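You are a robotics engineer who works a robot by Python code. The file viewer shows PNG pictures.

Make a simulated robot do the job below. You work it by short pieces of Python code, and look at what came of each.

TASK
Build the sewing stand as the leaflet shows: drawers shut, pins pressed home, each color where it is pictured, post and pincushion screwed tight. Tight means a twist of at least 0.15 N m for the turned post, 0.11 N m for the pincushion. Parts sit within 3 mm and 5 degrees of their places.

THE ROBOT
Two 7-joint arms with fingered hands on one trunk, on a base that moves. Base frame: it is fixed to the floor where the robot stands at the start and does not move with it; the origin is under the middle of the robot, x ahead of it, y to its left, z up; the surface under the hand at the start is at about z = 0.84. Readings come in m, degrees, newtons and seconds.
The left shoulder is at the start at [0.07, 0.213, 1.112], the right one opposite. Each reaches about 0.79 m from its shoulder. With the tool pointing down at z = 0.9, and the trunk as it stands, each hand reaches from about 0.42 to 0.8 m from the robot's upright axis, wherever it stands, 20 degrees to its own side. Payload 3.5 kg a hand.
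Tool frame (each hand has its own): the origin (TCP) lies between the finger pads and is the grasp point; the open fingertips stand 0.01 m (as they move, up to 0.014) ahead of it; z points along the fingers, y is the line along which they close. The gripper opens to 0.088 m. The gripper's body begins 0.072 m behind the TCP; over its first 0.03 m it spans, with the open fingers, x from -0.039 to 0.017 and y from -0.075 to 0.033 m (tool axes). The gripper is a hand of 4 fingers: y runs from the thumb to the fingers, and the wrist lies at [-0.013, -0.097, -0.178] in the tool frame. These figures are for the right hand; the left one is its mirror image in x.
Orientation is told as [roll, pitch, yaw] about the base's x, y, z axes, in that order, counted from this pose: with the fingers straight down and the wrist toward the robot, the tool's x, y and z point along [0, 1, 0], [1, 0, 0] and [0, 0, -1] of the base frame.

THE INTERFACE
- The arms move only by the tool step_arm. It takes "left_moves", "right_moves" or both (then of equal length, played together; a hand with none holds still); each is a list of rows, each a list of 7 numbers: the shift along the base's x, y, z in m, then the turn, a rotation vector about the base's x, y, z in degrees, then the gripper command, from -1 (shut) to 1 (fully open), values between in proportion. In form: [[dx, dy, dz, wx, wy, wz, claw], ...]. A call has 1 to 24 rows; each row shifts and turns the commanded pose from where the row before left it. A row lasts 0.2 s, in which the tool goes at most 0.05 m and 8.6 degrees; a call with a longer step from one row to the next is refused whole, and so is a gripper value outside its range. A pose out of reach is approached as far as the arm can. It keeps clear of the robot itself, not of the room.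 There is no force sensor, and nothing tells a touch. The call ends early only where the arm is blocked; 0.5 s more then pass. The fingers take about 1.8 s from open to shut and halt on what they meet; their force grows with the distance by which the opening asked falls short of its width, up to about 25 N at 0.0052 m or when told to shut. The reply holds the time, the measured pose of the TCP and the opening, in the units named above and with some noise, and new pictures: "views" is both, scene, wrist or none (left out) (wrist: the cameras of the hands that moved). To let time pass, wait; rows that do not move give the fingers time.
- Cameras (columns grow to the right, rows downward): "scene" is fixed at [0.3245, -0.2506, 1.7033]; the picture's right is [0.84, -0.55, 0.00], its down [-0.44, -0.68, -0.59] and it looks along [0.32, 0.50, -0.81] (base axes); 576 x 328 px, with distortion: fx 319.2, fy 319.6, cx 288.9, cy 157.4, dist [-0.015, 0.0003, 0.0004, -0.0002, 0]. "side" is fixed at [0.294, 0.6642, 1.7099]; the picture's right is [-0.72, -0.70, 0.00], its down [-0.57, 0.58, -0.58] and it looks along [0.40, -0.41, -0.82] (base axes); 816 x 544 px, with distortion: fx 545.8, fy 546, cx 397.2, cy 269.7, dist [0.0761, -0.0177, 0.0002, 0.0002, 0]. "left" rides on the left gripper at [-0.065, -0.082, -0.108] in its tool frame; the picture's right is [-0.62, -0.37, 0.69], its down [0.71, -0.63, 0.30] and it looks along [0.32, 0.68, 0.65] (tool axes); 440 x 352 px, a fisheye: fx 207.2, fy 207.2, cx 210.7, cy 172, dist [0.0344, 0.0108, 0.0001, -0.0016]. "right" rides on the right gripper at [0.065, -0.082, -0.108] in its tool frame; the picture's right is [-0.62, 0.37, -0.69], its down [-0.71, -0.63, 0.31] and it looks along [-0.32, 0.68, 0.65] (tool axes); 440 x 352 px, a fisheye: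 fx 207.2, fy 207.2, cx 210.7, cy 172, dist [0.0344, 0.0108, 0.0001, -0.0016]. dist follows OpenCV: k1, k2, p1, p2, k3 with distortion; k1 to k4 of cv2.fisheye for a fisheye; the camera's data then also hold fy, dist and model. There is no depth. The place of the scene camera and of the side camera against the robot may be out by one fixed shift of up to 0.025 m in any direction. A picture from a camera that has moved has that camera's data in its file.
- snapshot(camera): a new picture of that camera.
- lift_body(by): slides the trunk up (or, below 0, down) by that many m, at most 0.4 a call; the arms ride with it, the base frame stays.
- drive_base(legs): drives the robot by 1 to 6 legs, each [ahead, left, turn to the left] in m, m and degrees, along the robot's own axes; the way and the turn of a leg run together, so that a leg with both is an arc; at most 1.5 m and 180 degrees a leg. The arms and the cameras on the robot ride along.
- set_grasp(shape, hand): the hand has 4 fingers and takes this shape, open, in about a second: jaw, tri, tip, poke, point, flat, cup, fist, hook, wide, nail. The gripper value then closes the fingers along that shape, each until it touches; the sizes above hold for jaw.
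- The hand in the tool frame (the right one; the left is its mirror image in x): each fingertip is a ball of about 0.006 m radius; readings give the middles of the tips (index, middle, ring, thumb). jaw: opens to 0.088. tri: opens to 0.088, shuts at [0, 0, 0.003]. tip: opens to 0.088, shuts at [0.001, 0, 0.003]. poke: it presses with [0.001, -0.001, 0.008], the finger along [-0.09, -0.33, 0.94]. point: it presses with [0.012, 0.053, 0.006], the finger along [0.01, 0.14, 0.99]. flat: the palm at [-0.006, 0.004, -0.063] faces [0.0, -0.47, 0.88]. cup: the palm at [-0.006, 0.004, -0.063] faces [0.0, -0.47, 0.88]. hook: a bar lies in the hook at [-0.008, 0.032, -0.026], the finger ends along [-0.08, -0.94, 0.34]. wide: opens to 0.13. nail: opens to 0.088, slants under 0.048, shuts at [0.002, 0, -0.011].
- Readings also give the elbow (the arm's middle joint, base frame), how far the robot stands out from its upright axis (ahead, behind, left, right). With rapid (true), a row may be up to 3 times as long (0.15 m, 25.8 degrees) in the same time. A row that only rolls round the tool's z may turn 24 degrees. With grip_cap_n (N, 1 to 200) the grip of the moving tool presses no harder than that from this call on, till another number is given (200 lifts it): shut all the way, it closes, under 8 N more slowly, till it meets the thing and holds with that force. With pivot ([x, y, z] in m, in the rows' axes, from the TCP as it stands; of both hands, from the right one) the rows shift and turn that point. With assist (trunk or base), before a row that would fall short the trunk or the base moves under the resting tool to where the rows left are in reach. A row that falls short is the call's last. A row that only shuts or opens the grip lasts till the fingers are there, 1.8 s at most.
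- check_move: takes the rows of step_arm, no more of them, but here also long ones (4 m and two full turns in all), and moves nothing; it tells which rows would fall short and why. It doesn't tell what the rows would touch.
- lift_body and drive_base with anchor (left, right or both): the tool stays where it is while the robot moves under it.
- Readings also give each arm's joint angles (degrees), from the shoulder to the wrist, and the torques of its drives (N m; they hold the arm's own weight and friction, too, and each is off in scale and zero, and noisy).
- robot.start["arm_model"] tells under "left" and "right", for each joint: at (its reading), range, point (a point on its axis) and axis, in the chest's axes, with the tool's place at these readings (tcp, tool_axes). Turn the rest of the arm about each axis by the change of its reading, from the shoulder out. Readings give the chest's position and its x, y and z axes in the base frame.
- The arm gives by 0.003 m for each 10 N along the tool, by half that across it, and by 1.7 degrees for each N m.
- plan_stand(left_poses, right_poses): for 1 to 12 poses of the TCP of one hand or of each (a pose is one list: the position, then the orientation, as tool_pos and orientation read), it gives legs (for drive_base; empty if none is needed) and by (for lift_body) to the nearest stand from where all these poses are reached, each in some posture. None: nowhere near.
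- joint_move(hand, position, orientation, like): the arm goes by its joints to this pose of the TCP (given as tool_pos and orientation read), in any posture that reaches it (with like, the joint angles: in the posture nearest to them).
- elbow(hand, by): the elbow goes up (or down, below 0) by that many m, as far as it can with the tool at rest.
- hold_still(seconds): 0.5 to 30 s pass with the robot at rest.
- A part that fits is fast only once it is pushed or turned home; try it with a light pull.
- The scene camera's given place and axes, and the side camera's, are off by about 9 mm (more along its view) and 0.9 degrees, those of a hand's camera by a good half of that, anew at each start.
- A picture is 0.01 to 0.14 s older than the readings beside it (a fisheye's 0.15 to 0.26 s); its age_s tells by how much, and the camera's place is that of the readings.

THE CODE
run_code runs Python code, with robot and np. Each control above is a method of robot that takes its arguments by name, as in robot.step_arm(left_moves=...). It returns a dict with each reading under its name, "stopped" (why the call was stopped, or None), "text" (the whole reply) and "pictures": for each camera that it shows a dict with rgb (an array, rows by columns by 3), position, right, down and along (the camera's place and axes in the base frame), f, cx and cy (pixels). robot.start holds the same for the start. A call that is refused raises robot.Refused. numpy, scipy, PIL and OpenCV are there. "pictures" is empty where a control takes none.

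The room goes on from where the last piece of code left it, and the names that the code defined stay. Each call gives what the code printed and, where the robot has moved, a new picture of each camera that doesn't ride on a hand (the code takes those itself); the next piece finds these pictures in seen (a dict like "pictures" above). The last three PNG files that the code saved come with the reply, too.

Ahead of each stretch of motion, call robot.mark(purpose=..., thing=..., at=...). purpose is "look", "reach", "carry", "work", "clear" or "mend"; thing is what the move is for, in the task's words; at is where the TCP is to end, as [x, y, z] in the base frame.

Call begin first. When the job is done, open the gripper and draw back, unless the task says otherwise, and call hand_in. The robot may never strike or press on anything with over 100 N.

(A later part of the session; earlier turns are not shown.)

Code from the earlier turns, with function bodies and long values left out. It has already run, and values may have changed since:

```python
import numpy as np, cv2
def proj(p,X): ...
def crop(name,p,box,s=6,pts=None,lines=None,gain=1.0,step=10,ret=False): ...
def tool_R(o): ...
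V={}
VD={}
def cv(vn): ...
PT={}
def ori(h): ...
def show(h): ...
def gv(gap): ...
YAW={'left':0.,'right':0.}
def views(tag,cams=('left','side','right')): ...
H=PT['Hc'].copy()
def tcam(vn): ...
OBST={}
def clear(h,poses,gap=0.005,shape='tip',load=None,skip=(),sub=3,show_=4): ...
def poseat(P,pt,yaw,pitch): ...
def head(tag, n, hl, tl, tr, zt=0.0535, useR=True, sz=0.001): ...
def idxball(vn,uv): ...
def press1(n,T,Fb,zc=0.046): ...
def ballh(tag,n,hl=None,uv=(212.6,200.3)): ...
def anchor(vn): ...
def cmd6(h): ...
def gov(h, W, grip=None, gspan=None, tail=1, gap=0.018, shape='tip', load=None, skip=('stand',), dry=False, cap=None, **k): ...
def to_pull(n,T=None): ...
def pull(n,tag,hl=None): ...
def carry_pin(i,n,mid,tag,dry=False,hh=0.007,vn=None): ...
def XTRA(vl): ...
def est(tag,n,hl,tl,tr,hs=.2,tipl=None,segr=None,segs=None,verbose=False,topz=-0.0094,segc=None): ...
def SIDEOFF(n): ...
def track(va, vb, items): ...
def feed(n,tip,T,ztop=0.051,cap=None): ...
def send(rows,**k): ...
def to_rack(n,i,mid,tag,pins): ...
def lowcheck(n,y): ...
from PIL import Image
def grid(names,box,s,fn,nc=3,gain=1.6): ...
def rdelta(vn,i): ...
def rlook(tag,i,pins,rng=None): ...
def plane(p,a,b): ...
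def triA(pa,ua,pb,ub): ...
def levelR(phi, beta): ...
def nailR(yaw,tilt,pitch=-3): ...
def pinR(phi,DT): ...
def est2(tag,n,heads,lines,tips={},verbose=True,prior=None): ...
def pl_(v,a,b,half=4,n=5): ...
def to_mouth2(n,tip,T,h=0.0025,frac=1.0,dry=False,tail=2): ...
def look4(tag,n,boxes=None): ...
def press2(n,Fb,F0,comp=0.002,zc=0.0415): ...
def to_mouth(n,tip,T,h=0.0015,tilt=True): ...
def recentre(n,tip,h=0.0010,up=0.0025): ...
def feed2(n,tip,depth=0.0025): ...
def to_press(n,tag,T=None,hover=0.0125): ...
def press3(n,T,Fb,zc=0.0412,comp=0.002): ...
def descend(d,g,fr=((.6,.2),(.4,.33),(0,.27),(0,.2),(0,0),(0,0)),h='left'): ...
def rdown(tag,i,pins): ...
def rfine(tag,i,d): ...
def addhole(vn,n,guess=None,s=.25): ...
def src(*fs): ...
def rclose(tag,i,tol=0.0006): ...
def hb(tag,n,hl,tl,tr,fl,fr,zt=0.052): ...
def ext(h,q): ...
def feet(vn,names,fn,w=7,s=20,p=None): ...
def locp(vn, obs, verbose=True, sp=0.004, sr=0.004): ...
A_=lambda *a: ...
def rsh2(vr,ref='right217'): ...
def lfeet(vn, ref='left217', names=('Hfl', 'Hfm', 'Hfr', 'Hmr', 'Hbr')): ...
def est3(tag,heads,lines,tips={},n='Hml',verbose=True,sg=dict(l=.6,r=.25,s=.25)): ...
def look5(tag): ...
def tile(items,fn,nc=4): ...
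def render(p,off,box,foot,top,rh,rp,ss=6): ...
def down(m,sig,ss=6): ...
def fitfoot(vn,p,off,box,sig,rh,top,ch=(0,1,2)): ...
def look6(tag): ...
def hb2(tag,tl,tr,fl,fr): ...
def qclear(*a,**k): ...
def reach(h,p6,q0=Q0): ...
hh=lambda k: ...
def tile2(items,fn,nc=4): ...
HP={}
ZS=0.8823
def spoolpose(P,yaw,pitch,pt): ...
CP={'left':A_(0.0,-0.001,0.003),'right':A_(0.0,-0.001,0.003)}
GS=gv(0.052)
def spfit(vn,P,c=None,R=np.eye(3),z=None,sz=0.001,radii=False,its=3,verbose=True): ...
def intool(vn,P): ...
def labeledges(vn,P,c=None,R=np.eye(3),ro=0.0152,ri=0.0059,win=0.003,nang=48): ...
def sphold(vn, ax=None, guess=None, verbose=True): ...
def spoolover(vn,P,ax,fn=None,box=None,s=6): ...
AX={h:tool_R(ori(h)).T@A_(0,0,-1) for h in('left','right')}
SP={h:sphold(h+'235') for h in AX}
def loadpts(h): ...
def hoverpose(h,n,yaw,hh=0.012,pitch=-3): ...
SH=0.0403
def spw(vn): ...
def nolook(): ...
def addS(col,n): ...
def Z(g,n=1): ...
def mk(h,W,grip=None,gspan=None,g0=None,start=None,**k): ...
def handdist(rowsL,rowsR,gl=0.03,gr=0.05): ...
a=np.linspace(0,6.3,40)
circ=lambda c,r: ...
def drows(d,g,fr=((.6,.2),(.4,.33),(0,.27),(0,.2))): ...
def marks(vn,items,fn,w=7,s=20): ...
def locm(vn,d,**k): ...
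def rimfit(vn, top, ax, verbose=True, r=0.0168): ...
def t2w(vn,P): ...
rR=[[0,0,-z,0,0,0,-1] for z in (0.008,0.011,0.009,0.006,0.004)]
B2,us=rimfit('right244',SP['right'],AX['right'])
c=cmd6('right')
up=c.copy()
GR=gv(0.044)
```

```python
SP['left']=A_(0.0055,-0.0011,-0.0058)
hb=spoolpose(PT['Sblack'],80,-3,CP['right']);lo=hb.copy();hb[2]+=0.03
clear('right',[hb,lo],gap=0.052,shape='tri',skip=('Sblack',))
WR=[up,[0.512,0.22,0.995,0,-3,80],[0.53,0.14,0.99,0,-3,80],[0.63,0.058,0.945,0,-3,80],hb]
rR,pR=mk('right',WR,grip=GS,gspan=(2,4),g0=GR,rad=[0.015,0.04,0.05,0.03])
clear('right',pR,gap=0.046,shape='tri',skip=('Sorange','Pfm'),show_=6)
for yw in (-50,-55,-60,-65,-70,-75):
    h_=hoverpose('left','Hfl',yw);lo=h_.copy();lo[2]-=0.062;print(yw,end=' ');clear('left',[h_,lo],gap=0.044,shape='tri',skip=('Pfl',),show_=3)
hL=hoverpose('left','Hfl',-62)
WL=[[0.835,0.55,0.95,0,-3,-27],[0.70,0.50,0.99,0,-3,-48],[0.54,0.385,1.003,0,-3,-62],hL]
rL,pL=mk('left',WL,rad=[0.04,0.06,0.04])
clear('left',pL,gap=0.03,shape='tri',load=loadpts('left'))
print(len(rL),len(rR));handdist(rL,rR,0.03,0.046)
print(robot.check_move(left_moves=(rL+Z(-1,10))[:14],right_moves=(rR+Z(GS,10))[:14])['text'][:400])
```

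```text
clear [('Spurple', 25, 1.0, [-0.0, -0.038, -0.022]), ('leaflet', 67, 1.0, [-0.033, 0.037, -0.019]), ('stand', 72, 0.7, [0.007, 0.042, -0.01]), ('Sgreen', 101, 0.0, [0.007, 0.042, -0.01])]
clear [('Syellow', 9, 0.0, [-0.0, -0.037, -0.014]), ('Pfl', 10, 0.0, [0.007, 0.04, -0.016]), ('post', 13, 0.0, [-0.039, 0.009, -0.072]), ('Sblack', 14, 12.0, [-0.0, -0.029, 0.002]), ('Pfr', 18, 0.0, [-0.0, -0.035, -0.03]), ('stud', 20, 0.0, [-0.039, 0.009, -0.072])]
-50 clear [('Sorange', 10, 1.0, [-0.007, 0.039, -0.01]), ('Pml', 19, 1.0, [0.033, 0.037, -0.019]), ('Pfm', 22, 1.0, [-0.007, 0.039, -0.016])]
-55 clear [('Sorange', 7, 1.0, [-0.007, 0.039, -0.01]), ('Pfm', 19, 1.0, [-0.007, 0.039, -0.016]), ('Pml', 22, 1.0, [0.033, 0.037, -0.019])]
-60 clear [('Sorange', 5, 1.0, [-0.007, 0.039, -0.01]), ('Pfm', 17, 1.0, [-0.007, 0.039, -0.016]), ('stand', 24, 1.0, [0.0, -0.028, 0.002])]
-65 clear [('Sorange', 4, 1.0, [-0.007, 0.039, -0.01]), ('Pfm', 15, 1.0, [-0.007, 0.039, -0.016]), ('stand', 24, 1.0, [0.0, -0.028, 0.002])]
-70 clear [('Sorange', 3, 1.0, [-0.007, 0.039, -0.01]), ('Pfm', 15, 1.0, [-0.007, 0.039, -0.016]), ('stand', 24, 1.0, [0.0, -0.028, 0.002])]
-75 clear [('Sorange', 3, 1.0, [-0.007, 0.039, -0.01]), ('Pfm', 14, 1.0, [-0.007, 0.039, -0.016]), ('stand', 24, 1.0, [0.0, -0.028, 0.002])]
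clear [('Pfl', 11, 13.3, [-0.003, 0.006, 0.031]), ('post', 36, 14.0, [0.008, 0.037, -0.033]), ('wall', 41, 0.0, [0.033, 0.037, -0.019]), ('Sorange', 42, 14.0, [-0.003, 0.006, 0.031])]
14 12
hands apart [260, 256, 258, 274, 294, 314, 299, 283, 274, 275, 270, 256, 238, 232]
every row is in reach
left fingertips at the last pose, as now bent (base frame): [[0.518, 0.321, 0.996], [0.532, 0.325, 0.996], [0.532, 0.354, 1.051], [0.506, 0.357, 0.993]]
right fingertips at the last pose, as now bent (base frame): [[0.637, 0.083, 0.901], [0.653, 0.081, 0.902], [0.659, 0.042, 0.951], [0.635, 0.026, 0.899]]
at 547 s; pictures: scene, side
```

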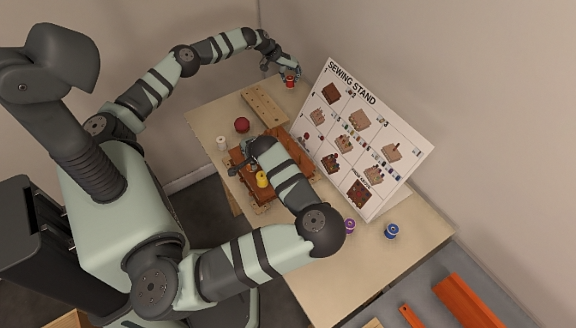

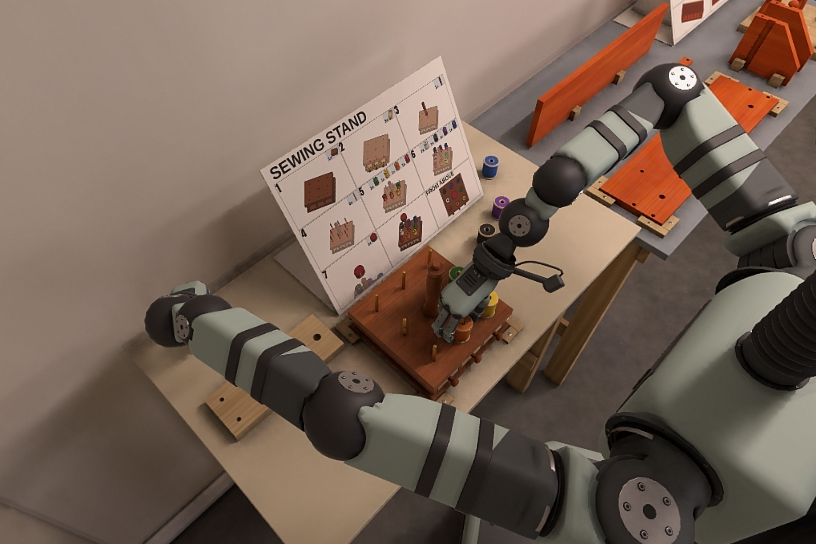

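```python
for yw in (-45,-50,-55,-58):
    hL=hoverpose('left','Hfl',yw)
    WL=[[0.835,0.55,0.95,0,-3,-27],[0.70,0.50,0.99,0,-3,yw+8],[0.54,0.385,1.003,0,-3,yw],hL]
    rL,pL=mk('left',WL,rad=[0.04,0.06,0.04])
    t=robot.check_move(left_moves=rL+[[0,0,-0.032,0,0,0,-1]]*2)['text'];print(yw,t.split('\n')[0][:250])
    lo=hL.copy();lo[2]-=0.062
    print('  model',[np.degrees(reach('left',x)[0]).round(0).tolist() for x in (hL,lo)])
print([j['range'] for j in robot.start['arm_model']['left']['joints']] if 'joints' in robot.start['arm_model']['left'] else robot.start['arm_model']['left'])
```

```text
-45 every row is in reach
  model [[94.0, 58.0, 121.0, 139.0, 79.0, -4.0, -50.0], [74.0, 58.0, 128.0, 139.0, 79.0, 8.0, -58.0]]
-50 every row is in reach
  model [[89.0, 59.0, 127.0, 139.0, 79.0, -6.0, -56.0], [69.0, 58.0, 133.0, 139.0, 79.0, 5.0, -64.0]]
-55 every row is in reach
  model [[142.0, 61.0, 58.0, 138.0, 44.0, -11.0, -60.0], [80.0, 64.0, 118.0, 139.0, 68.0, 2.0, -69.0]]
-58 every row is in reach
  model [[142.0, 62.0, 58.0, 137.0, 44.0, -13.0, -64.0], [133.0, 62.0, 52.0, 139.0, 38.0, -2.0, -71.0]]
{'at': [169.76, -1.09, -68.69, 100.74, -61.32, -38.22, -11.39], 'range': [[-66.0, 170.0], [-23.0, 147.0], [-147.0, 147.0], [2.0, 144.0], [-84.0, 84.0], [-115.0, 115.0], [-172.0, 172.0]], 'point': [[0.0677, 0.1441, 0.0005], [0.0677, 0.2116, 0.0005], [0.0832, 0.2098, 0.0877], [0.13, 0.2326, 0.2897], [0.2082, 0.4407, 0.2669], [0.2775, 0.4495, 0.2481], [0.3107, 0.4495, 0.2043]], 'axis': [[0.0, -1.0, -0.0012], [-0.9844, -0.0002, 0.1757], [-0.1757, 0.0202, -0.9842], [-0.9159, 0.3632, 0.1709], [0.2399, 0.1538, 0.9585], [0.1571, -0.9805, 0.118], [-0.6043, -0.001, 0.7968]], 'slides': [False, False, False, False, False, False, False], 'tcp': [0.3749, 0.4371, 0.0706], 'tool_axes': [[0.0002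, 1.0, 0.0013], [1.0, -0.0002, 0.0031], [0.0031, 0.0013, -1.0]]}
at 547 s; pictures: scene, side
```

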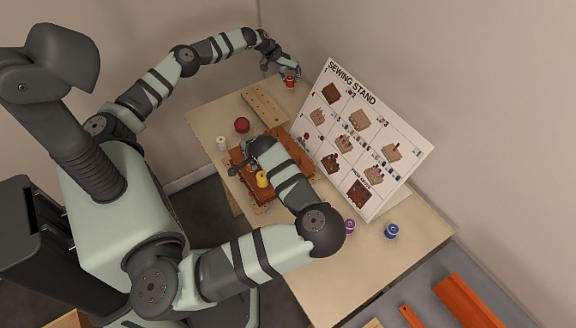

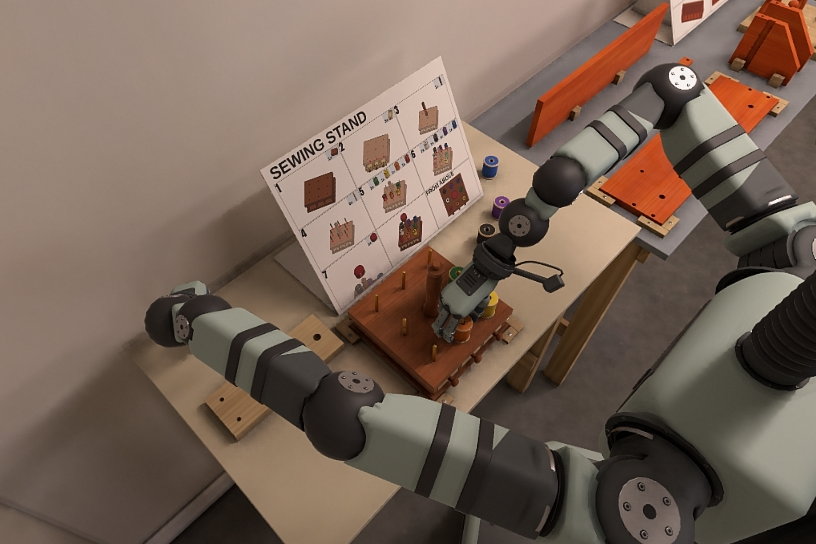

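```python
hL=hoverpose('left','Hfl',-57)
WL=[[0.835,0.55,0.95,0,-3,-27],[0.70,0.50,0.99,0,-3,-48],[0.54,0.385,1.003,0,-3,-57],hL]
rL,pL=mk('left',WL,rad=[0.04,0.06,0.04])
robot.mark(purpose='carry',thing='red spool to its pin, while the right hand reaches the black spool',at=[float(v) for v in hL[:3]])
send({'left':rL+Z(-1,2),'right':rR+Z(GS,2)});YAW['left']=-57;show('left');show('right')
views(246)
Image.fromarray(V['right246']['rgb']).resize((1100,880),Image.LANCZOS).save('a.png')
Image.fromarray(V['left246']['rgb']).resize((1100,880),Image.LANCZOS).save('b.png')
```

```text
left t 550.8 pos [0.5171 0.3363 0.997 ] ori [ -0.2  -3.3 -56.7] gap 0.025 q [142.9, 62.0, 58.4, 137.7, 44.3, -12.4, -61.8] stop None chest [0.143, 0.2054, 1.107]
right t 550.8 pos [0.6401 0.0536 0.9038] ori [-0.2 -2.8 80.1] gap 0.0535 q [107.4, 48.5, 69.5, 96.5, 43.6, -29.0, -110.3] stop None chest [0.143, 0.2054, 1.107]
at 551 s; pictures: scene, side, a.png, b.png
```

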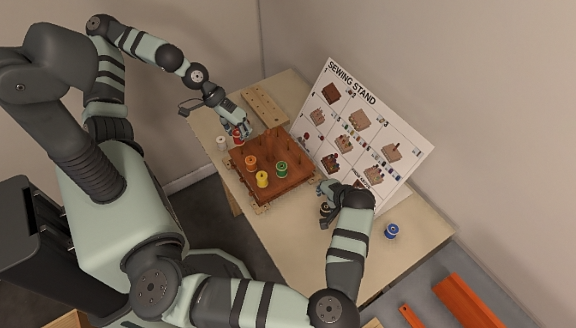

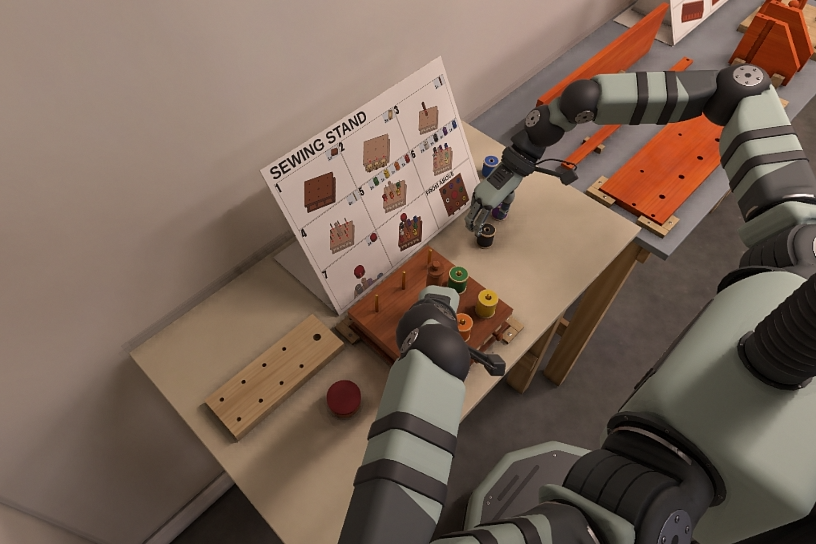

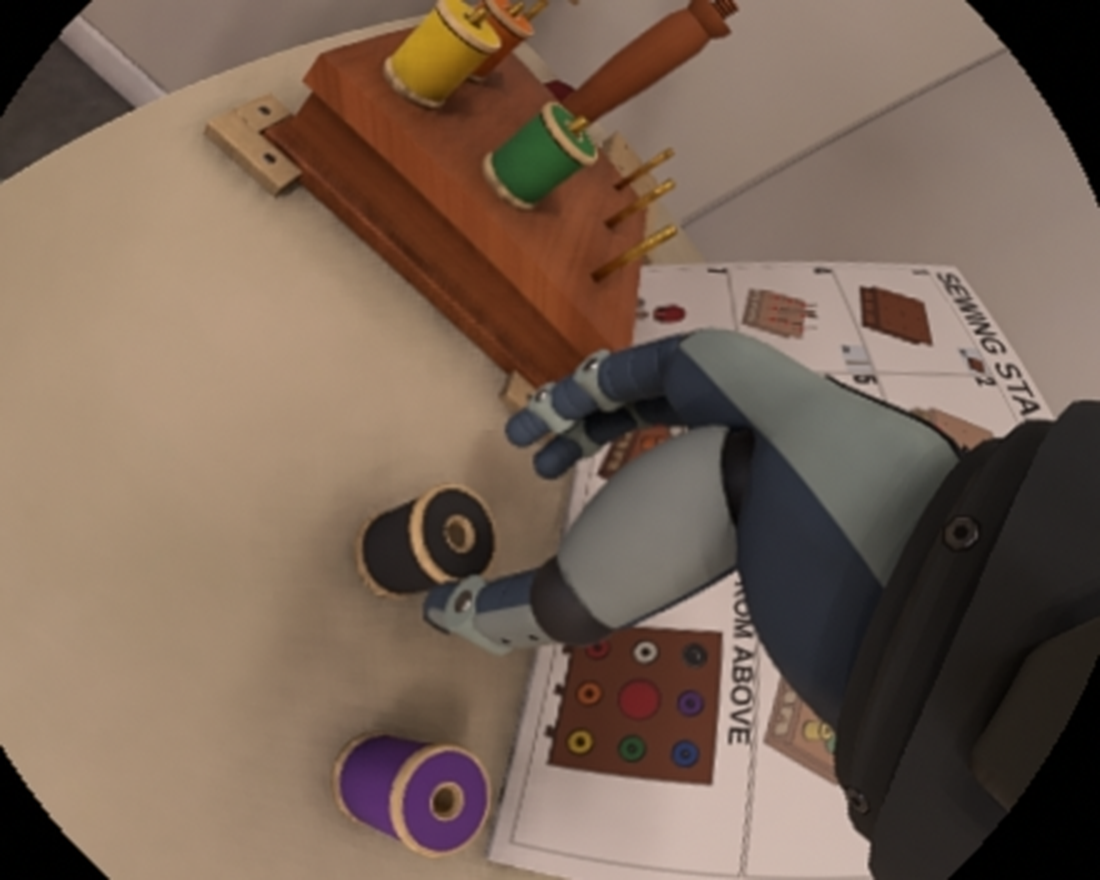

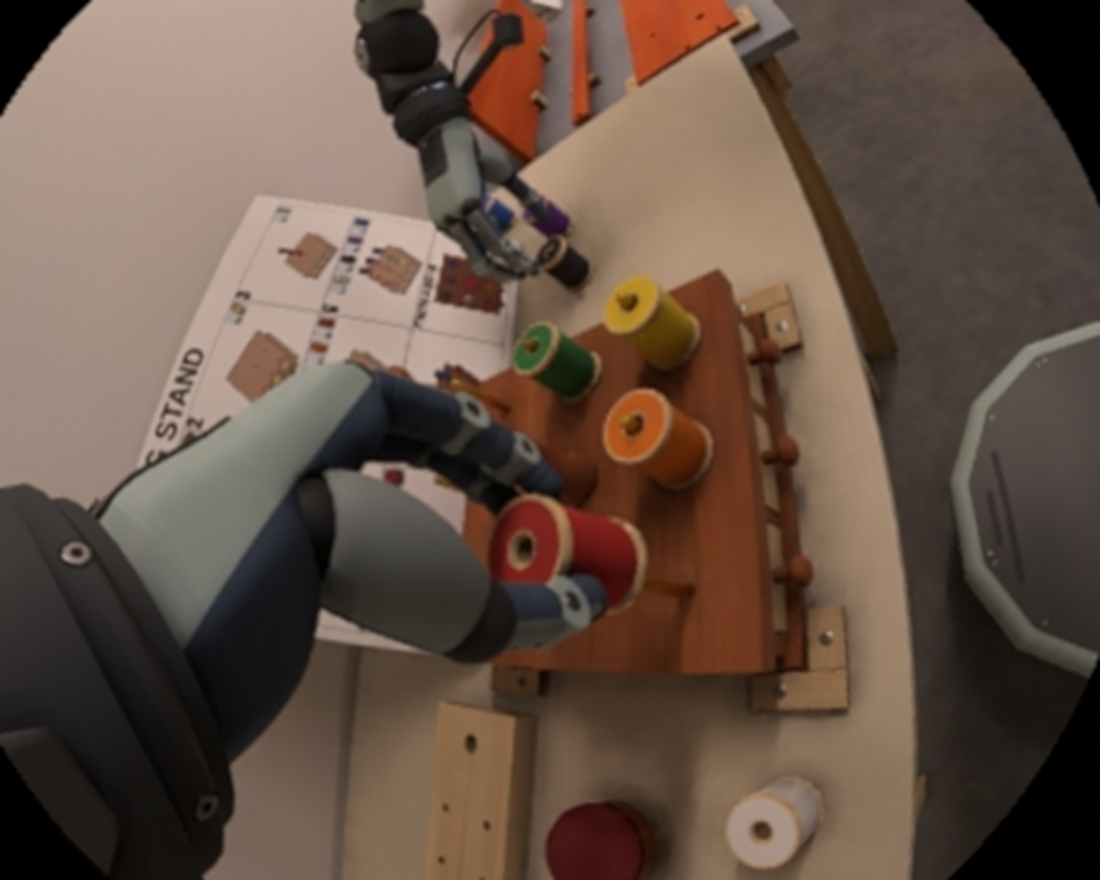

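```python
marks('left246',['Hfl','^Hfm','^Hfr','^Hmr','Hbr','Cfr','Cfl','big'],'a.png',w=7)
marks('right246',['Hbl','Hbm','Hbr','^Hbr'],'b.png')
sp=sphold('left246',guess=SP['left']);B,us=rimfit('left246',SP['left'],AX['left'])
crop('c.png',V['left246'],(185,180,305,280),7,gain=1.5,pts=us,lines=[proj(tcam('left246'),SP['left']+AX['left']*z+0.0166*np.c_[np.cos(a),np.sin(a),0*a]) for z in (0,SH)])
```

```text
left246 top in tool [ 6.  -1.4 -6. ] radii [14.82  6.41] n 25 31 tips res [ 0.1  0.6 -0. ]
left246 bottom shift [-0.9  0.8  0. ] n 22 med 0.16
at 551 s; pictures: a.png, b.png, c.png
```

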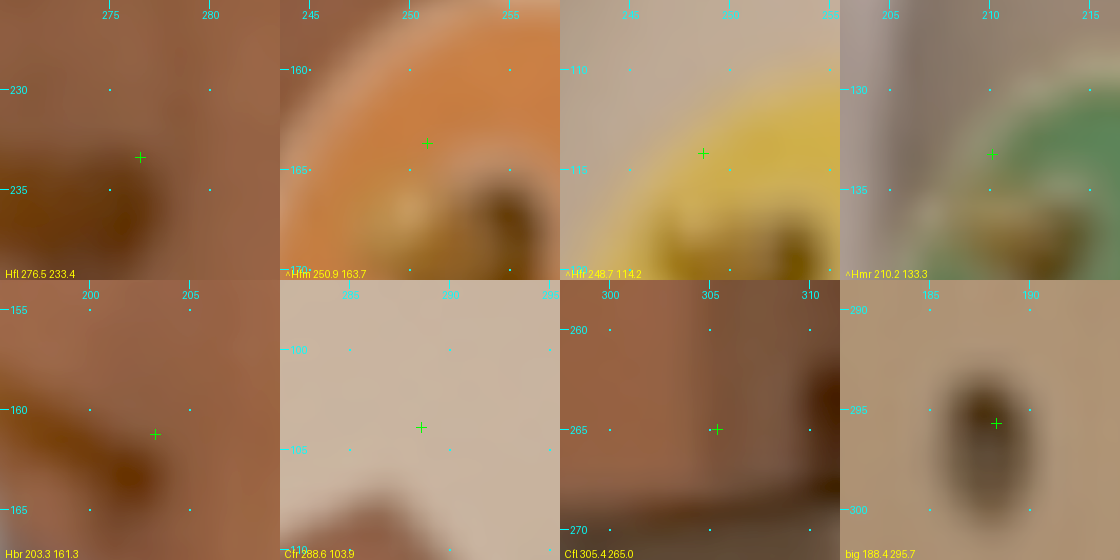

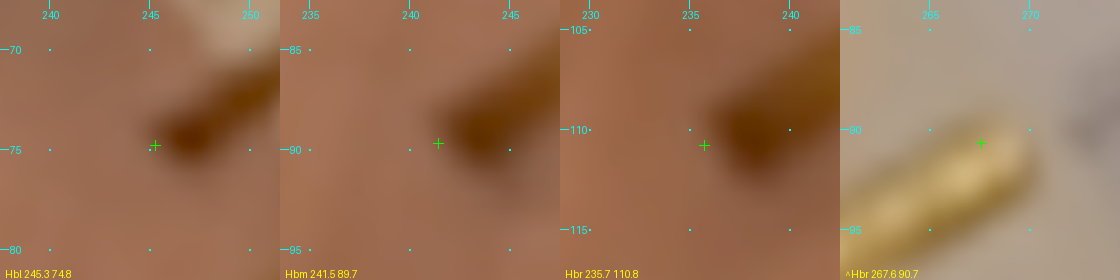

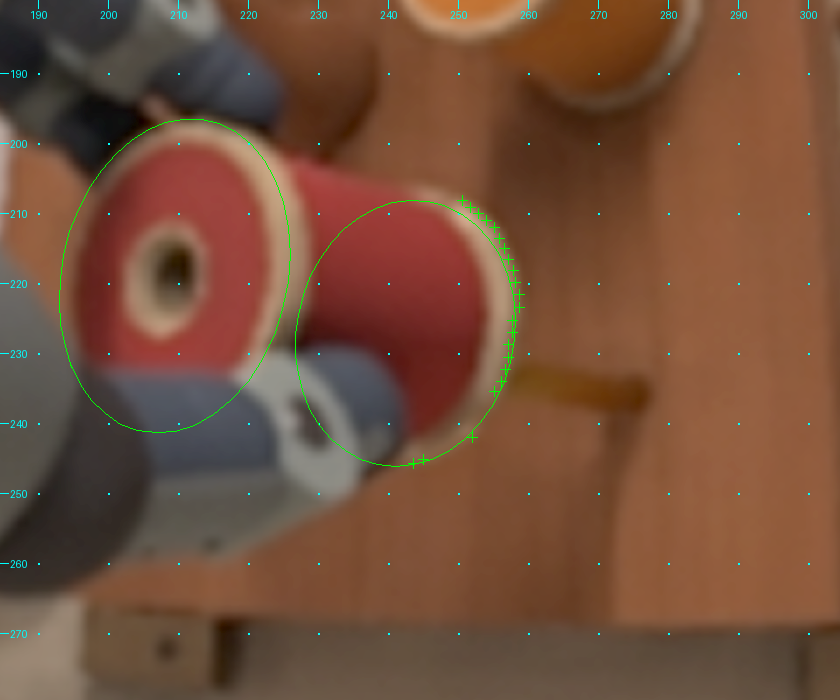

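```python
locm('left246',{'Hfl':(275.0,236.0),'^Hfm':(249.6,167.6),'^Hfr':(248.2,117.7),'^Hmr':(210,136.5),'Hbr':(202.0,163.4),'Cfr':(286.7,106.9),'Cfl':(304.4,268.6),'big':(187.9,296.9)})
locm('right246',{'Hbl':(246.7,74.4),'Hbm':(243.3,89.2),'Hbr':(238.0,110.5),'^Hbr':(268.8,91.0)})
print('bottom-head',((t2w('left246',B)-HP['Hfl'])*1000).round(1),'unshifted',((t2w('left246',SP['left']+AX['left']*SH)-HP['Hfl'])*1000).round(1))
Pb,ob=spfit('right246',PT['Sblack'],z=ZS,sz=0.001);print(((Pb-PT['Sblack'])*1000).round(1))
Pp,ob2=spfit('right246',PT['Spurple'],z=ZS,sz=0.001);print(((Pp-PT['Spurple'])*1000).round(1))
Pw,ob3=spfit('left246',PT['Swhite'],z=ZS,sz=0.0003);print(((Pw-PT['Swhite'])*1000).round(1))
p=cv('right246');crop('c.png',V['right246'],(130,170,220,260),8,lines=[proj(p,circ(Pb,.0166)),proj(p,circ(Pb-[0,0,SH],.0166))],pts=[o[0] for o in ob][::3])
p=cv('left246');Pw0=PT['Swhite'];crop('b.png',V['left246'],(205,285,345,352),7,gain=1.3,lines=[proj(p,circ(Pw0,.0166)),proj(p,circ(Pw0-[0,0,SH],.0166))])
```

```text
left246 [ 0.3 -4.  -0.9] [-0.02  0.21  0.11] res [[0.2, 0.4], [0.1, -0.1], [-0.6, -0.2], [-0.9, -0.3], [0.3, 0.2], [0.8, -0.2], [-0.7, -0.6], [-0.0, 0.4]] vis-read [-1.8 -1.3  2.1]
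right246 [-2.6  0.4 -0.8] [-0.09 -0.04  0.01] res [[0.1, 0.1], [-0.1, 0.2], [-0.2, -0.1], [0.8, -0.5]] vis-read [-2.   0.7 -0.9]
bottom-head [-1.7 -3.8 14.4] unshifted [-1.4 -2.7 14.4]
right246 top [0.6387 0.0519 0.883 ] radii [14.7  6.2] n 48 48 rms 0.1
[-0.   0.3  0.6]
right246 top [ 0.6623 -0.0259  0.8846] radii [14.7   5.94] n 48 48 rms 0.1
[-0.9  0.8  2.2]
left246 top [0.4872 0.4413 0.8963] radii [14.7   4.51] n 48 48 rms 0.12
[-4.4 -4.1 13.9]
at 551 s; pictures: c.png, b.png
```

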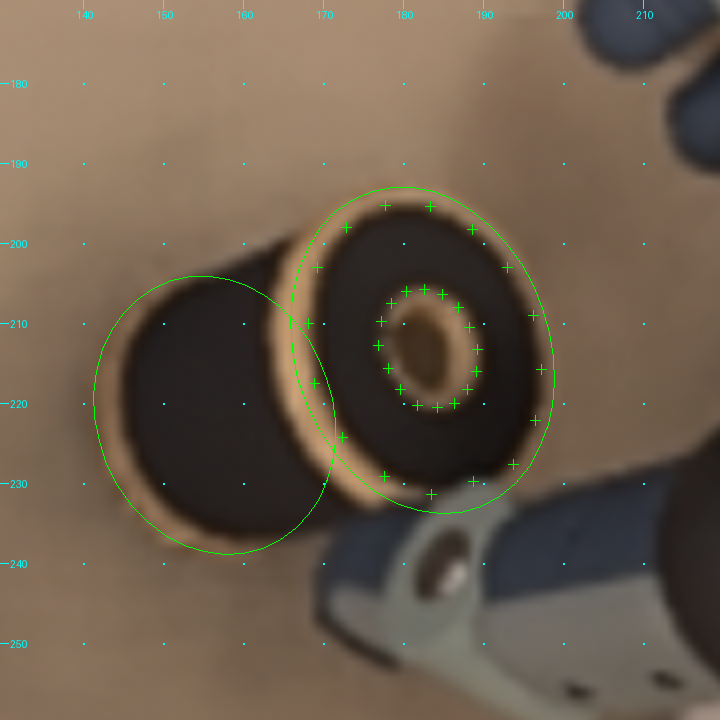

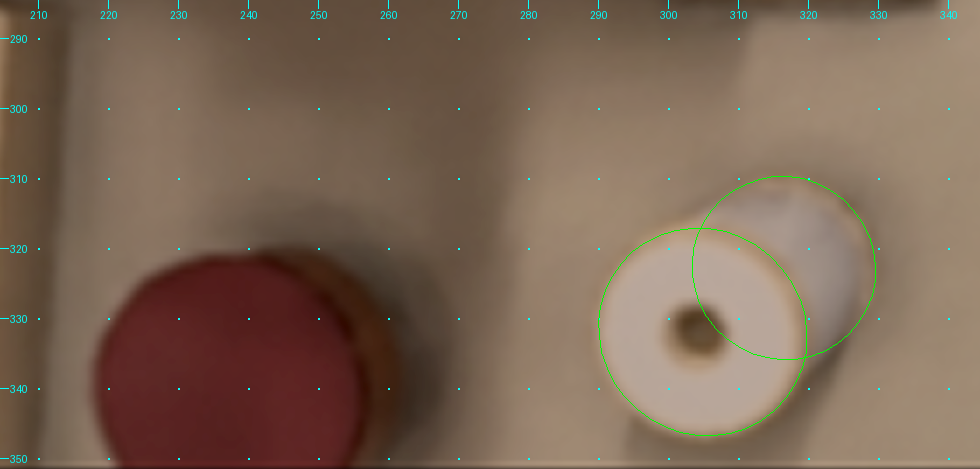

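```python
anchor('right246');anchor('left246');PT['Sblack']=Pb;PT['Spurple']=np.r_[0.6628,-0.0263,ZS]
g=spoolpose(Pb,80,-3,CP['right']);d=g[:3]-cmd6('right')[:3];print((d*1000).round(1))
robot.mark(purpose='carry',thing='red spool onto its pin, while the right hand reaches the black spool',at=[0.5181,0.3397,0.934])
rL=[[0.0007,0.0023,-0.004,0,0,0,-1],[0.0003,0.0011,-0.004,0,0,0,-1],[0,0,-0.005,0,0,0,-1],[0,0,-0.006,0,0,0,-1],[0,0,-0.005,0,0,0,-1]]
send({'left':rL+Z(-1,2),'right':drows(d,GS)+Z(GS,3)});show('left');show('right')
views(247)
sp=sphold('left247',guess=SP['left']);B2,us=rimfit('left247',SP['left'],AX['left'])
crop('b.png',V['left247'],(185,180,305,280),7,gain=1.5,pts=us)
VD['right247']=VD['right246'];P2,ob=spfit('right247',Pb,sz=0.001);print('black in tool',(intool('right247',P2)*1000).round(1))
p=cv('right247');crop('c.png',V['right247'],(125,160,245,270),6,gain=1.3,lines=[proj(p,circ(Pb,.0166)),proj(p,circ(Pb-[0,0,SH],.0166))])
```

```text
[  0.7  -1.5 -26.9]
left t 552.3 pos [0.5172 0.3419 0.9744] ori [ -0.2  -3.3 -56.7] gap 0.0255 q [139.9, 63.1, 56.0, 138.6, 42.8, -8.5, -65.0] stop None chest [0.143, 0.2053, 1.107]
right t 552.3 pos [0.6399 0.0528 0.8775] ori [-0.2 -2.8 80.1] gap 0.0535 q [104.6, 48.4, 67.8, 95.9, 40.8, -27.4, -111.9] stop None chest [0.143, 0.2053, 1.107]
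left247 top in tool [ 6.2 -0.7 -6.2] radii [14.55  6.21] n 21 32 tips res [ 1.  -0.4 -0. ]
left247 bottom shift [-0.8  0.3  0. ] n 29 med 0.29
right247 top [0.6387 0.0507 0.883 ] radii [14.7  6.2] n 37 37 rms 0.11
black in tool [-0.1 -0.9 -6.5]
at 552 s; pictures: scene, side, b.png, c.png
```

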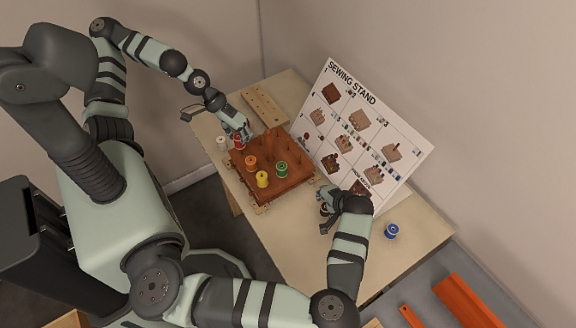

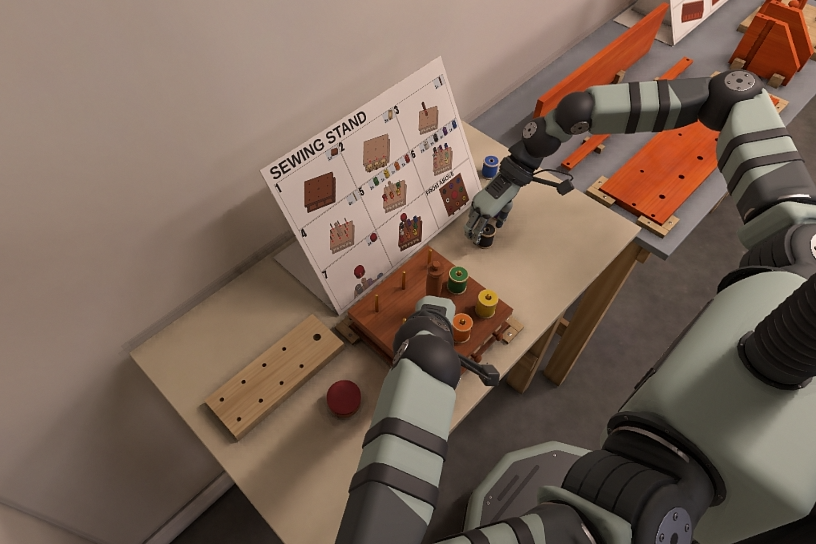

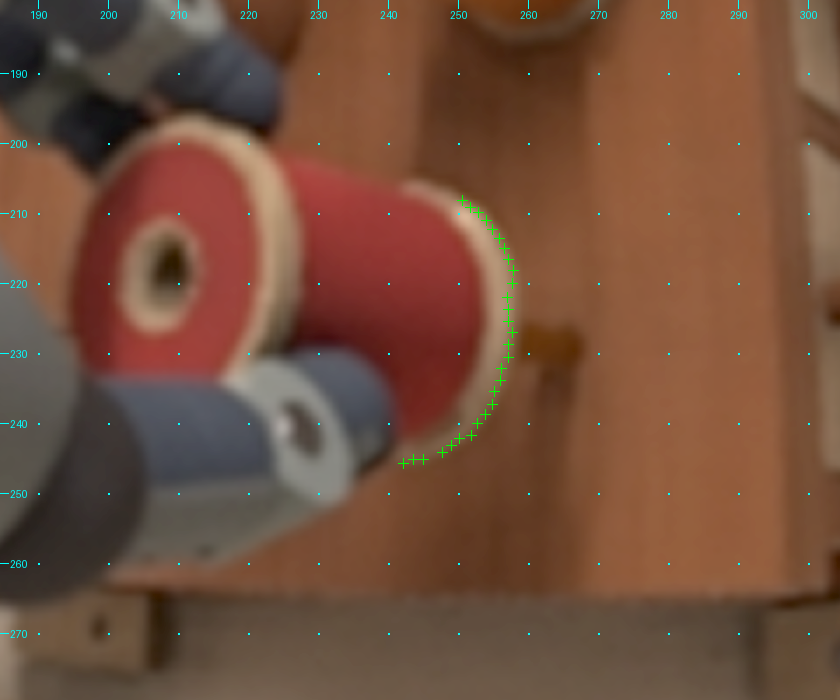

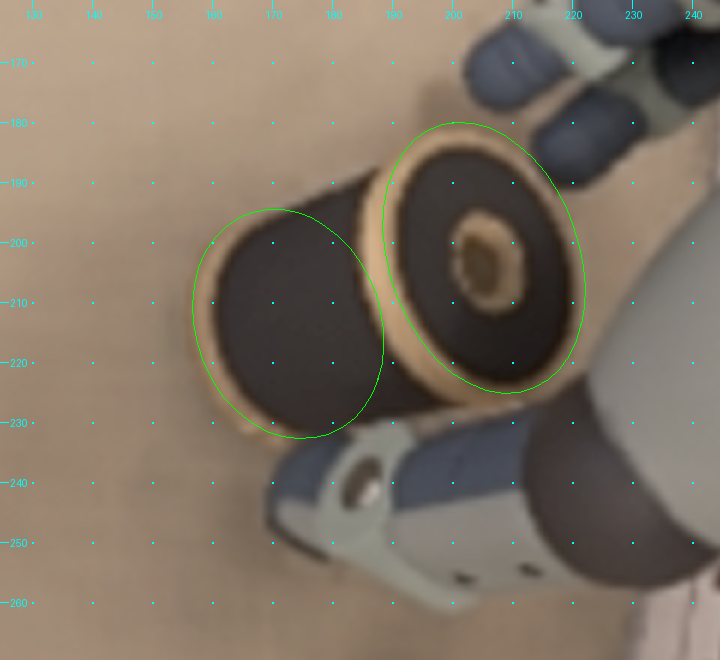

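```python
robot.mark(purpose='carry',thing='red spool down its pin, while the right hand grips the black spool',at=[0.5178,0.3405,0.935])
rL=[[0.0003,-0.0006,-0.008,0,0,0,-1],[0.0003,-0.0005,-0.011,0,0,0,-1]]+[[0,0,-z,0,0,0,-1] for z in (0.009,0.007,0.004)]
send({'left':rL+Z(-1,4),'right':Z(-1,9)},grip_cap_n=5);show('left');show('right')
views(248)
sp=sphold('left248',guess=SP['left']);B2,us=rimfit('left248',SP['left'],AX['left'])
crop('b.png',V['left248'],(175,150,305,280),6,gain=1.5,pts=us)
AX['right']=tool_R(ori('right')).T@A_(0,0,-1);SP['right']=sphold('right248',guess=A_(-0.001,-0.001,-0.007));rimfit('right248',SP['right'],AX['right'])
spoolover('right248',SP['right'],AX['right']).save('c.png')
crop('a.png',V['right248'],(140,0,300,110),6,gain=1.3)
```

```text
left t 554.6 pos [0.5179 0.3394 0.9363] ori [ -0.2  -3.3 -56.7] gap 0.0255 q [134.0, 62.7, 52.5, 139.1, 38.8, -1.5, -69.4] stop None chest [0.1427, 0.205, 1.107]
right t 554.6 pos [0.6398 0.0525 0.8776] ori [-0.2 -2.8 80.1] gap 0.0254 q [104.6, 48.3, 67.8, 95.8, 40.8, -27.4, -111.9] stop None chest [0.1427, 0.205, 1.107]
left248 top in tool [ 5.1 -1.4 -7.5] radii [14.6   6.25] n 27 32 tips res [ 0.9 -1.3 -0.9]
left248 bottom shift [-0.   1.4  0.1] n 25 med 0.29
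right248 top in tool [ 0.2 -1.9 -6. ] radii [14.8   6.09] n 36 36 tips res [ 0.5 -0.8 -1.2]
right248 bottom shift [-0.4  0.8  0. ] n 12 med 0.22
at 555 s; pictures: scene, side, b.png, c.png, a.png
```

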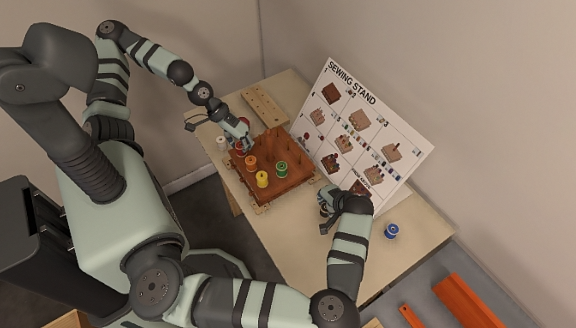

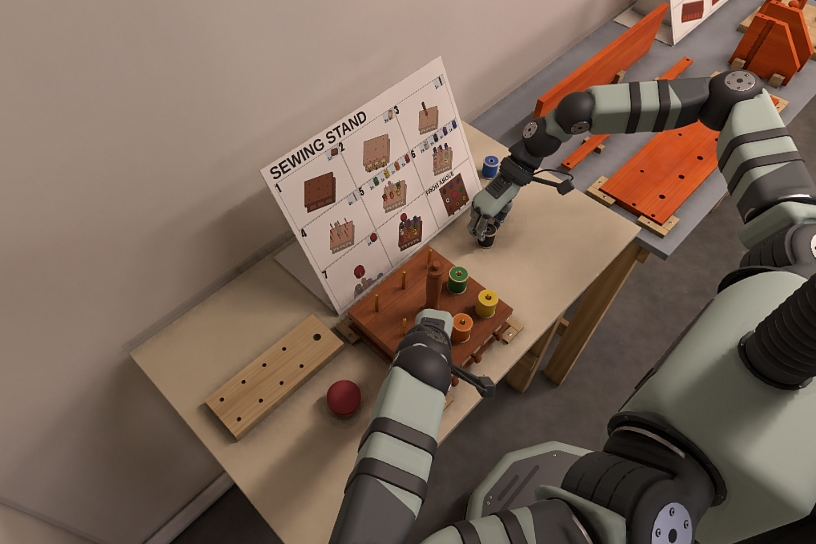

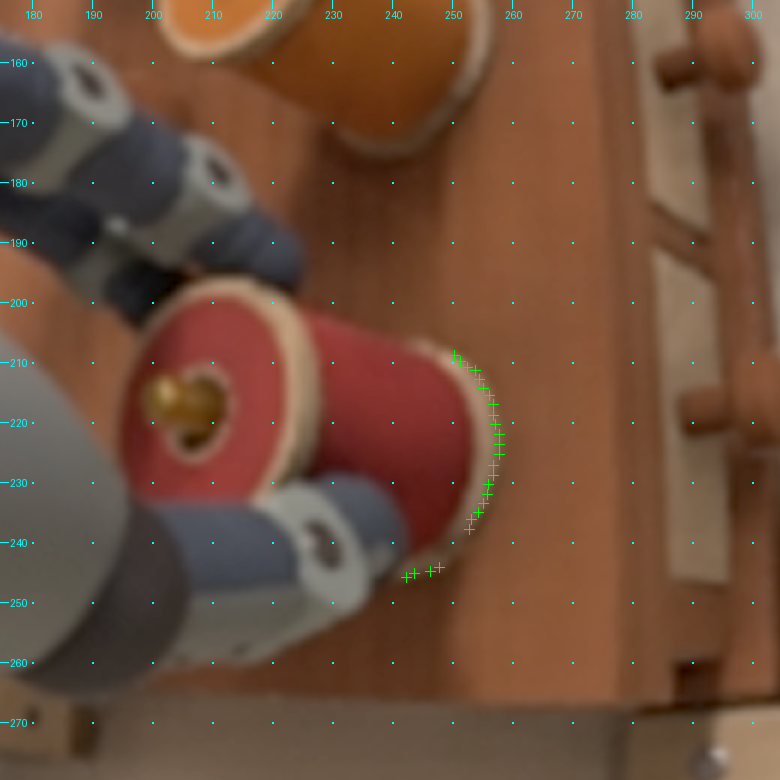

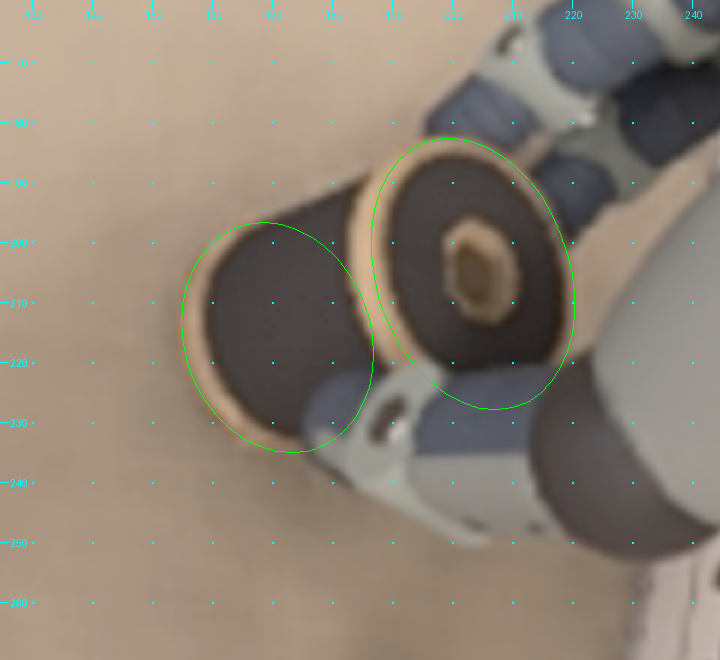

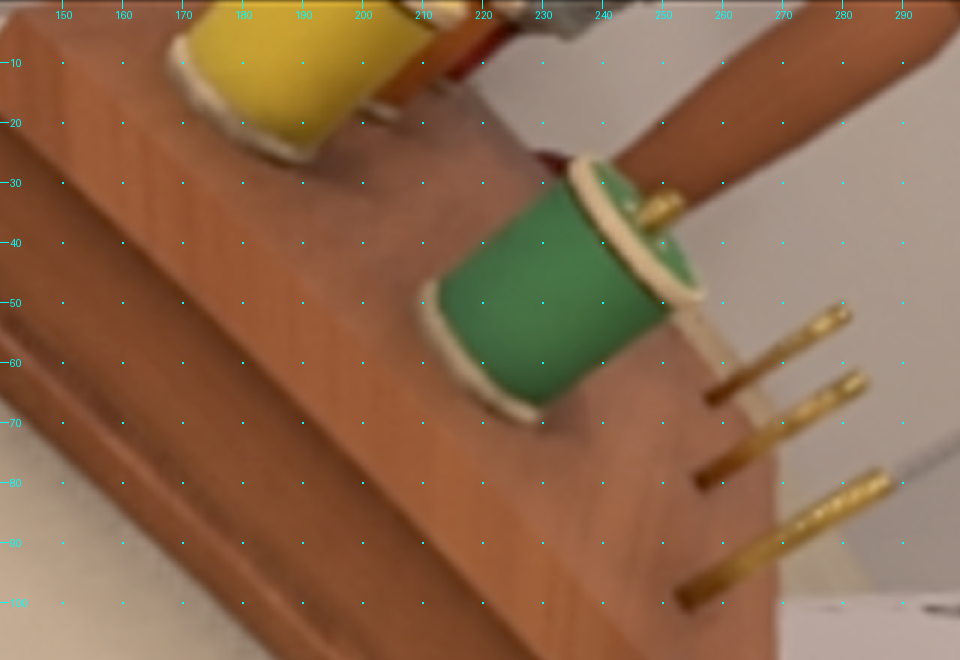

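```python
addS('red','Hfl');OBST.pop('Sblack')
c=cmd6('left');up=c.copy();up[2]=0.975
clear('left',[c,up],gap=0.042,shape='tri',skip=('Sred','Pfl'))
for yw in (-65,-75,-85):
    hw=spoolpose(PT['Swhite'],yw,-3,CP['left']);lo=hw.copy();hw[2]+=0.03;print(yw,np.degrees(reach('left',lo)[0]).round(0),end=' ');clear('left',[hw,lo],gap=0.052,shape='tri',skip=('Swhite',),show_=3)
for yw in (-30,-35,-40,-45,-50,-55,-60):
    h_=poseat(np.r_[HP['Hml'][:2],H[2]+0.062],A_(0,-0.001,0.033),yw,-3);lo=h_.copy();lo[2]-=0.062;print(yw,np.degrees(reach('left',lo)[0]).round(0)[3],end=' ');clear('left',[h_,lo],gap=0.042,shape='tri',skip=('Pml',),show_=3)
hw=spoolpose(PT['Swhite'],-75,-3,CP['left']);hw[2]+=0.03
WL=[up,[0.497,0.435,0.968,0,-3,-73],hw];GR=gv(0.042)
rL,pL=mk('left',WL,grip=GS,gspan=(1.2,2),g0=GR,rad=[0.012,0.03])
clear('left',pL,gap=0.046,shape='tri',skip=('Pfl',),show_=6);clear('left',pL[3:],gap=0.052,shape='tri',show_=6)
print(len(rL),robot.check_move(left_moves=rL+[[0,0,-0.03,0,0,0,GS]])['text'][:200])
```

```text
clear [('Sorange', 7, 0.0, [-0.007, 0.038, -0.01]), ('Pfm', 19, 0.0, [-0.007, 0.039, -0.016]), ('Pml', 23, 0.0, [0.033, 0.037, -0.019]), ('stand', 25, 0.0, [0.0, -0.027, 0.002])]
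-65 [ 135.   88.   43.  133.   49.  -13. -107.] clear [('stand', 22, 0.7, [-0.007, 0.042, -0.01]), ('cushion', 39, 1.0, [0.033, 0.01, -0.019]), ('Sred', 42, 0.0, [-0.007, 0.042, -0.01])]
-75 [ 134.   83.   42.  128.   48.  -21. -115.] clear [('stand', 21, 0.7, [-0.007, 0.042, -0.01]), ('cushion', 39, 1.0, [0.033, -0.007, -0.019]), ('Sred', 43, 0.0, [-0.007, 0.042, -0.01])]
-85 [ 133.   78.   40.  124.   47.  -28. -123.] clear [('stand', 21, 0.7, [-0.007, 0.042, -0.01]), ('cushion', 37, 1.0, [0.033, -0.012, -0.019]), ('Sred', 42, 0.0, [0.008, 0.042, -0.01])]
-30 132.0 clear [('Sred', 13, 1.0, [0.0, -0.035, -0.014]), ('Pbl', 19, 1.0, [0.033, 0.037, -0.019]), ('stand', 23, 1.0, [0.0, -0.027, 0.002])]
-35 131.0 clear [('Sred', 16, 1.0, [0.0, -0.035, -0.022]), ('Pbl', 17, 1.0, [0.033, 0.037, -0.019]), ('post', 22, 1.0, [-0.02, 0.033, -0.072])]
-40 130.0 clear [('Pbl', 15, 1.0, [0.033, 0.037, -0.019]), ('Sred', 19, 1.0, [0.0, -0.035, -0.022]), ('post', 20, 1.0, [-0.02, 0.033, -0.072])]
-45 128.0 clear [('Pbl', 15, 1.0, [0.033, 0.037, -0.019]), ('post', 18, 0.3, [-0.007, 0.04, -0.033]), ('Sred', 22, 1.0, [0.0, -0.035, -0.022])]
-50 126.0 clear [('post', 16, 0.3, [-0.007, 0.04, -0.033]), ('Pbl', 16, 1.0, [0.033, 0.037, -0.019]), ('stand', 23, 1.0, [0.0, -0.027, 0.002])]
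-55 124.0 clear [('post', 13, 0.3, [-0.007, 0.04, -0.033]), ('Pbl', 18, 1.0, [0.033, 0.037, -0.019]), ('stud', 20, 0.0, [-0.007, 0.04, -0.033])]
-60 122.0 clear [('post', 10, 0.3, [-0.007, 0.04, -0.033]), ('stud', 18, 0.0, [-0.007, 0.04, -0.033]), ('Pbl', 21, 1.0, [0.033, 0.037, -0.019])]
clear [('Sred', 5, 0.0, [0.0, -0.029, 0.002]), ('Sorange', 6, 0.0, [-0.007, 0.04, -0.01]), ('Swhite', 14, 7.0, [0.0, -0.029, 0.002]), ('Pfm', 18, 0.0, [-0.007, 0.04, -0.016]), ('Pml', 23, 0.0, [0.033, 0.037, -0.019]), ('stand', 25, 0.0, [0.0, -0.029, 0.002])]
clear [('Pfl', 13, 0.0, [-0.007, 0.032, 0.003]), ('Swhite', 16, 4.0, [0.0, -0.032, 0.002]), ('Sred', 21, 0.3, [-0.007, 0.032, 0.003]), ('stand', 25, 4.0, [-0.007, 0.042, -0.01]), ('Pml', 50, 0.0, [0.008, 0.037, -0.004]), ('cushion', 50, 4.0, [0.033, -0.012, -0.019])]
7 every row is in reach
left fingertips at the last pose, as now bent (base frame): [[0.491, 0.43, 0.871], [0.505, 0.43, 0.872], [0.512, 0.459, 0.928], [0.488, 0.468, 0.871]]
at 555 s; pictures: scene, side
```

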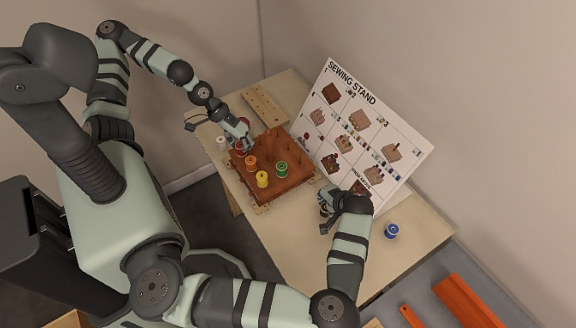

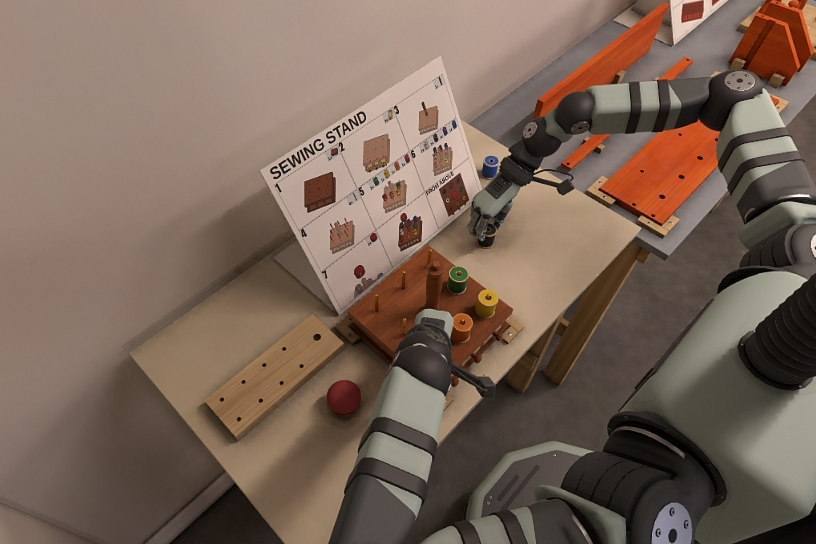

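```python
up[2]=0.98
hw=spoolpose(PT['Swhite'],-66,-3,CP['left']);hw[2]+=0.03
WL=[up,[0.497,0.435,0.972,0,-3,-66],hw]
rL,pL=mk('left',WL,grip=GS,gspan=(1.2,2),g0=GR,rad=[0.012,0.03])
robot.mark(purpose='clear',thing='red spool',at=[float(v) for v in up[:3]])
send({'left':Z(GR,2)});show('left')
robot.mark(purpose='reach',thing='white spool',at=[float(v) for v in hw[:3]])
send({'left':rL+Z(GS,2)});YAW['left']=-66;show('left')
views(249,('left',))
Image.fromarray(V['left249']['rgb']).resize((1100,880),Image.LANCZOS).save('a.png')
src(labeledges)
p=cv('left249');Pw=PT['Swhite'];crop('c.png',V['left249'],(210,180,300,260),10,lines=[proj(p,circ(Pw,.0166)),proj(p,circ(Pw-[0,0,SH],.0166))])
```

```text
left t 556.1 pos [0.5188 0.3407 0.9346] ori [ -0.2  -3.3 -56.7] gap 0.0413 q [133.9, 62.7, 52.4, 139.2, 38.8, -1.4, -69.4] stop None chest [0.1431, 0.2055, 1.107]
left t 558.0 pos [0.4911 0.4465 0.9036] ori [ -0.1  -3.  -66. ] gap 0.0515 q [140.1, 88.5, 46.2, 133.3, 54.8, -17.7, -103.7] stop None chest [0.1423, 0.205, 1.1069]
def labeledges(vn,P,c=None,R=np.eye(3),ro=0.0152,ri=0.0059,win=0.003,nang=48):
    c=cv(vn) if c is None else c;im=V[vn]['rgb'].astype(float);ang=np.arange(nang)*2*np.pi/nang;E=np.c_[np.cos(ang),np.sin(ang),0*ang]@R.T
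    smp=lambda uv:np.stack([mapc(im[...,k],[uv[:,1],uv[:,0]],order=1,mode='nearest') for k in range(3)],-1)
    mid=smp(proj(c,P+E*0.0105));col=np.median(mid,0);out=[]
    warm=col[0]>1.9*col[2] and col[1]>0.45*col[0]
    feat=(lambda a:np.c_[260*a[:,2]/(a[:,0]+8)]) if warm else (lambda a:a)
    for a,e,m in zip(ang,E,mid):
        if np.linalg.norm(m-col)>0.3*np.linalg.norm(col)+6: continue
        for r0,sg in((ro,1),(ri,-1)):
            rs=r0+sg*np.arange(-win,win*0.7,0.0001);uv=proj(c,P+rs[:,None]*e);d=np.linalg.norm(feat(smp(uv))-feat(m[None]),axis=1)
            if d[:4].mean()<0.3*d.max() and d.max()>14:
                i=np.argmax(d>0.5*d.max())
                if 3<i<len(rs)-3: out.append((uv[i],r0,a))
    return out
at 558 s; pictures: scene, side, a.png, c.png
```

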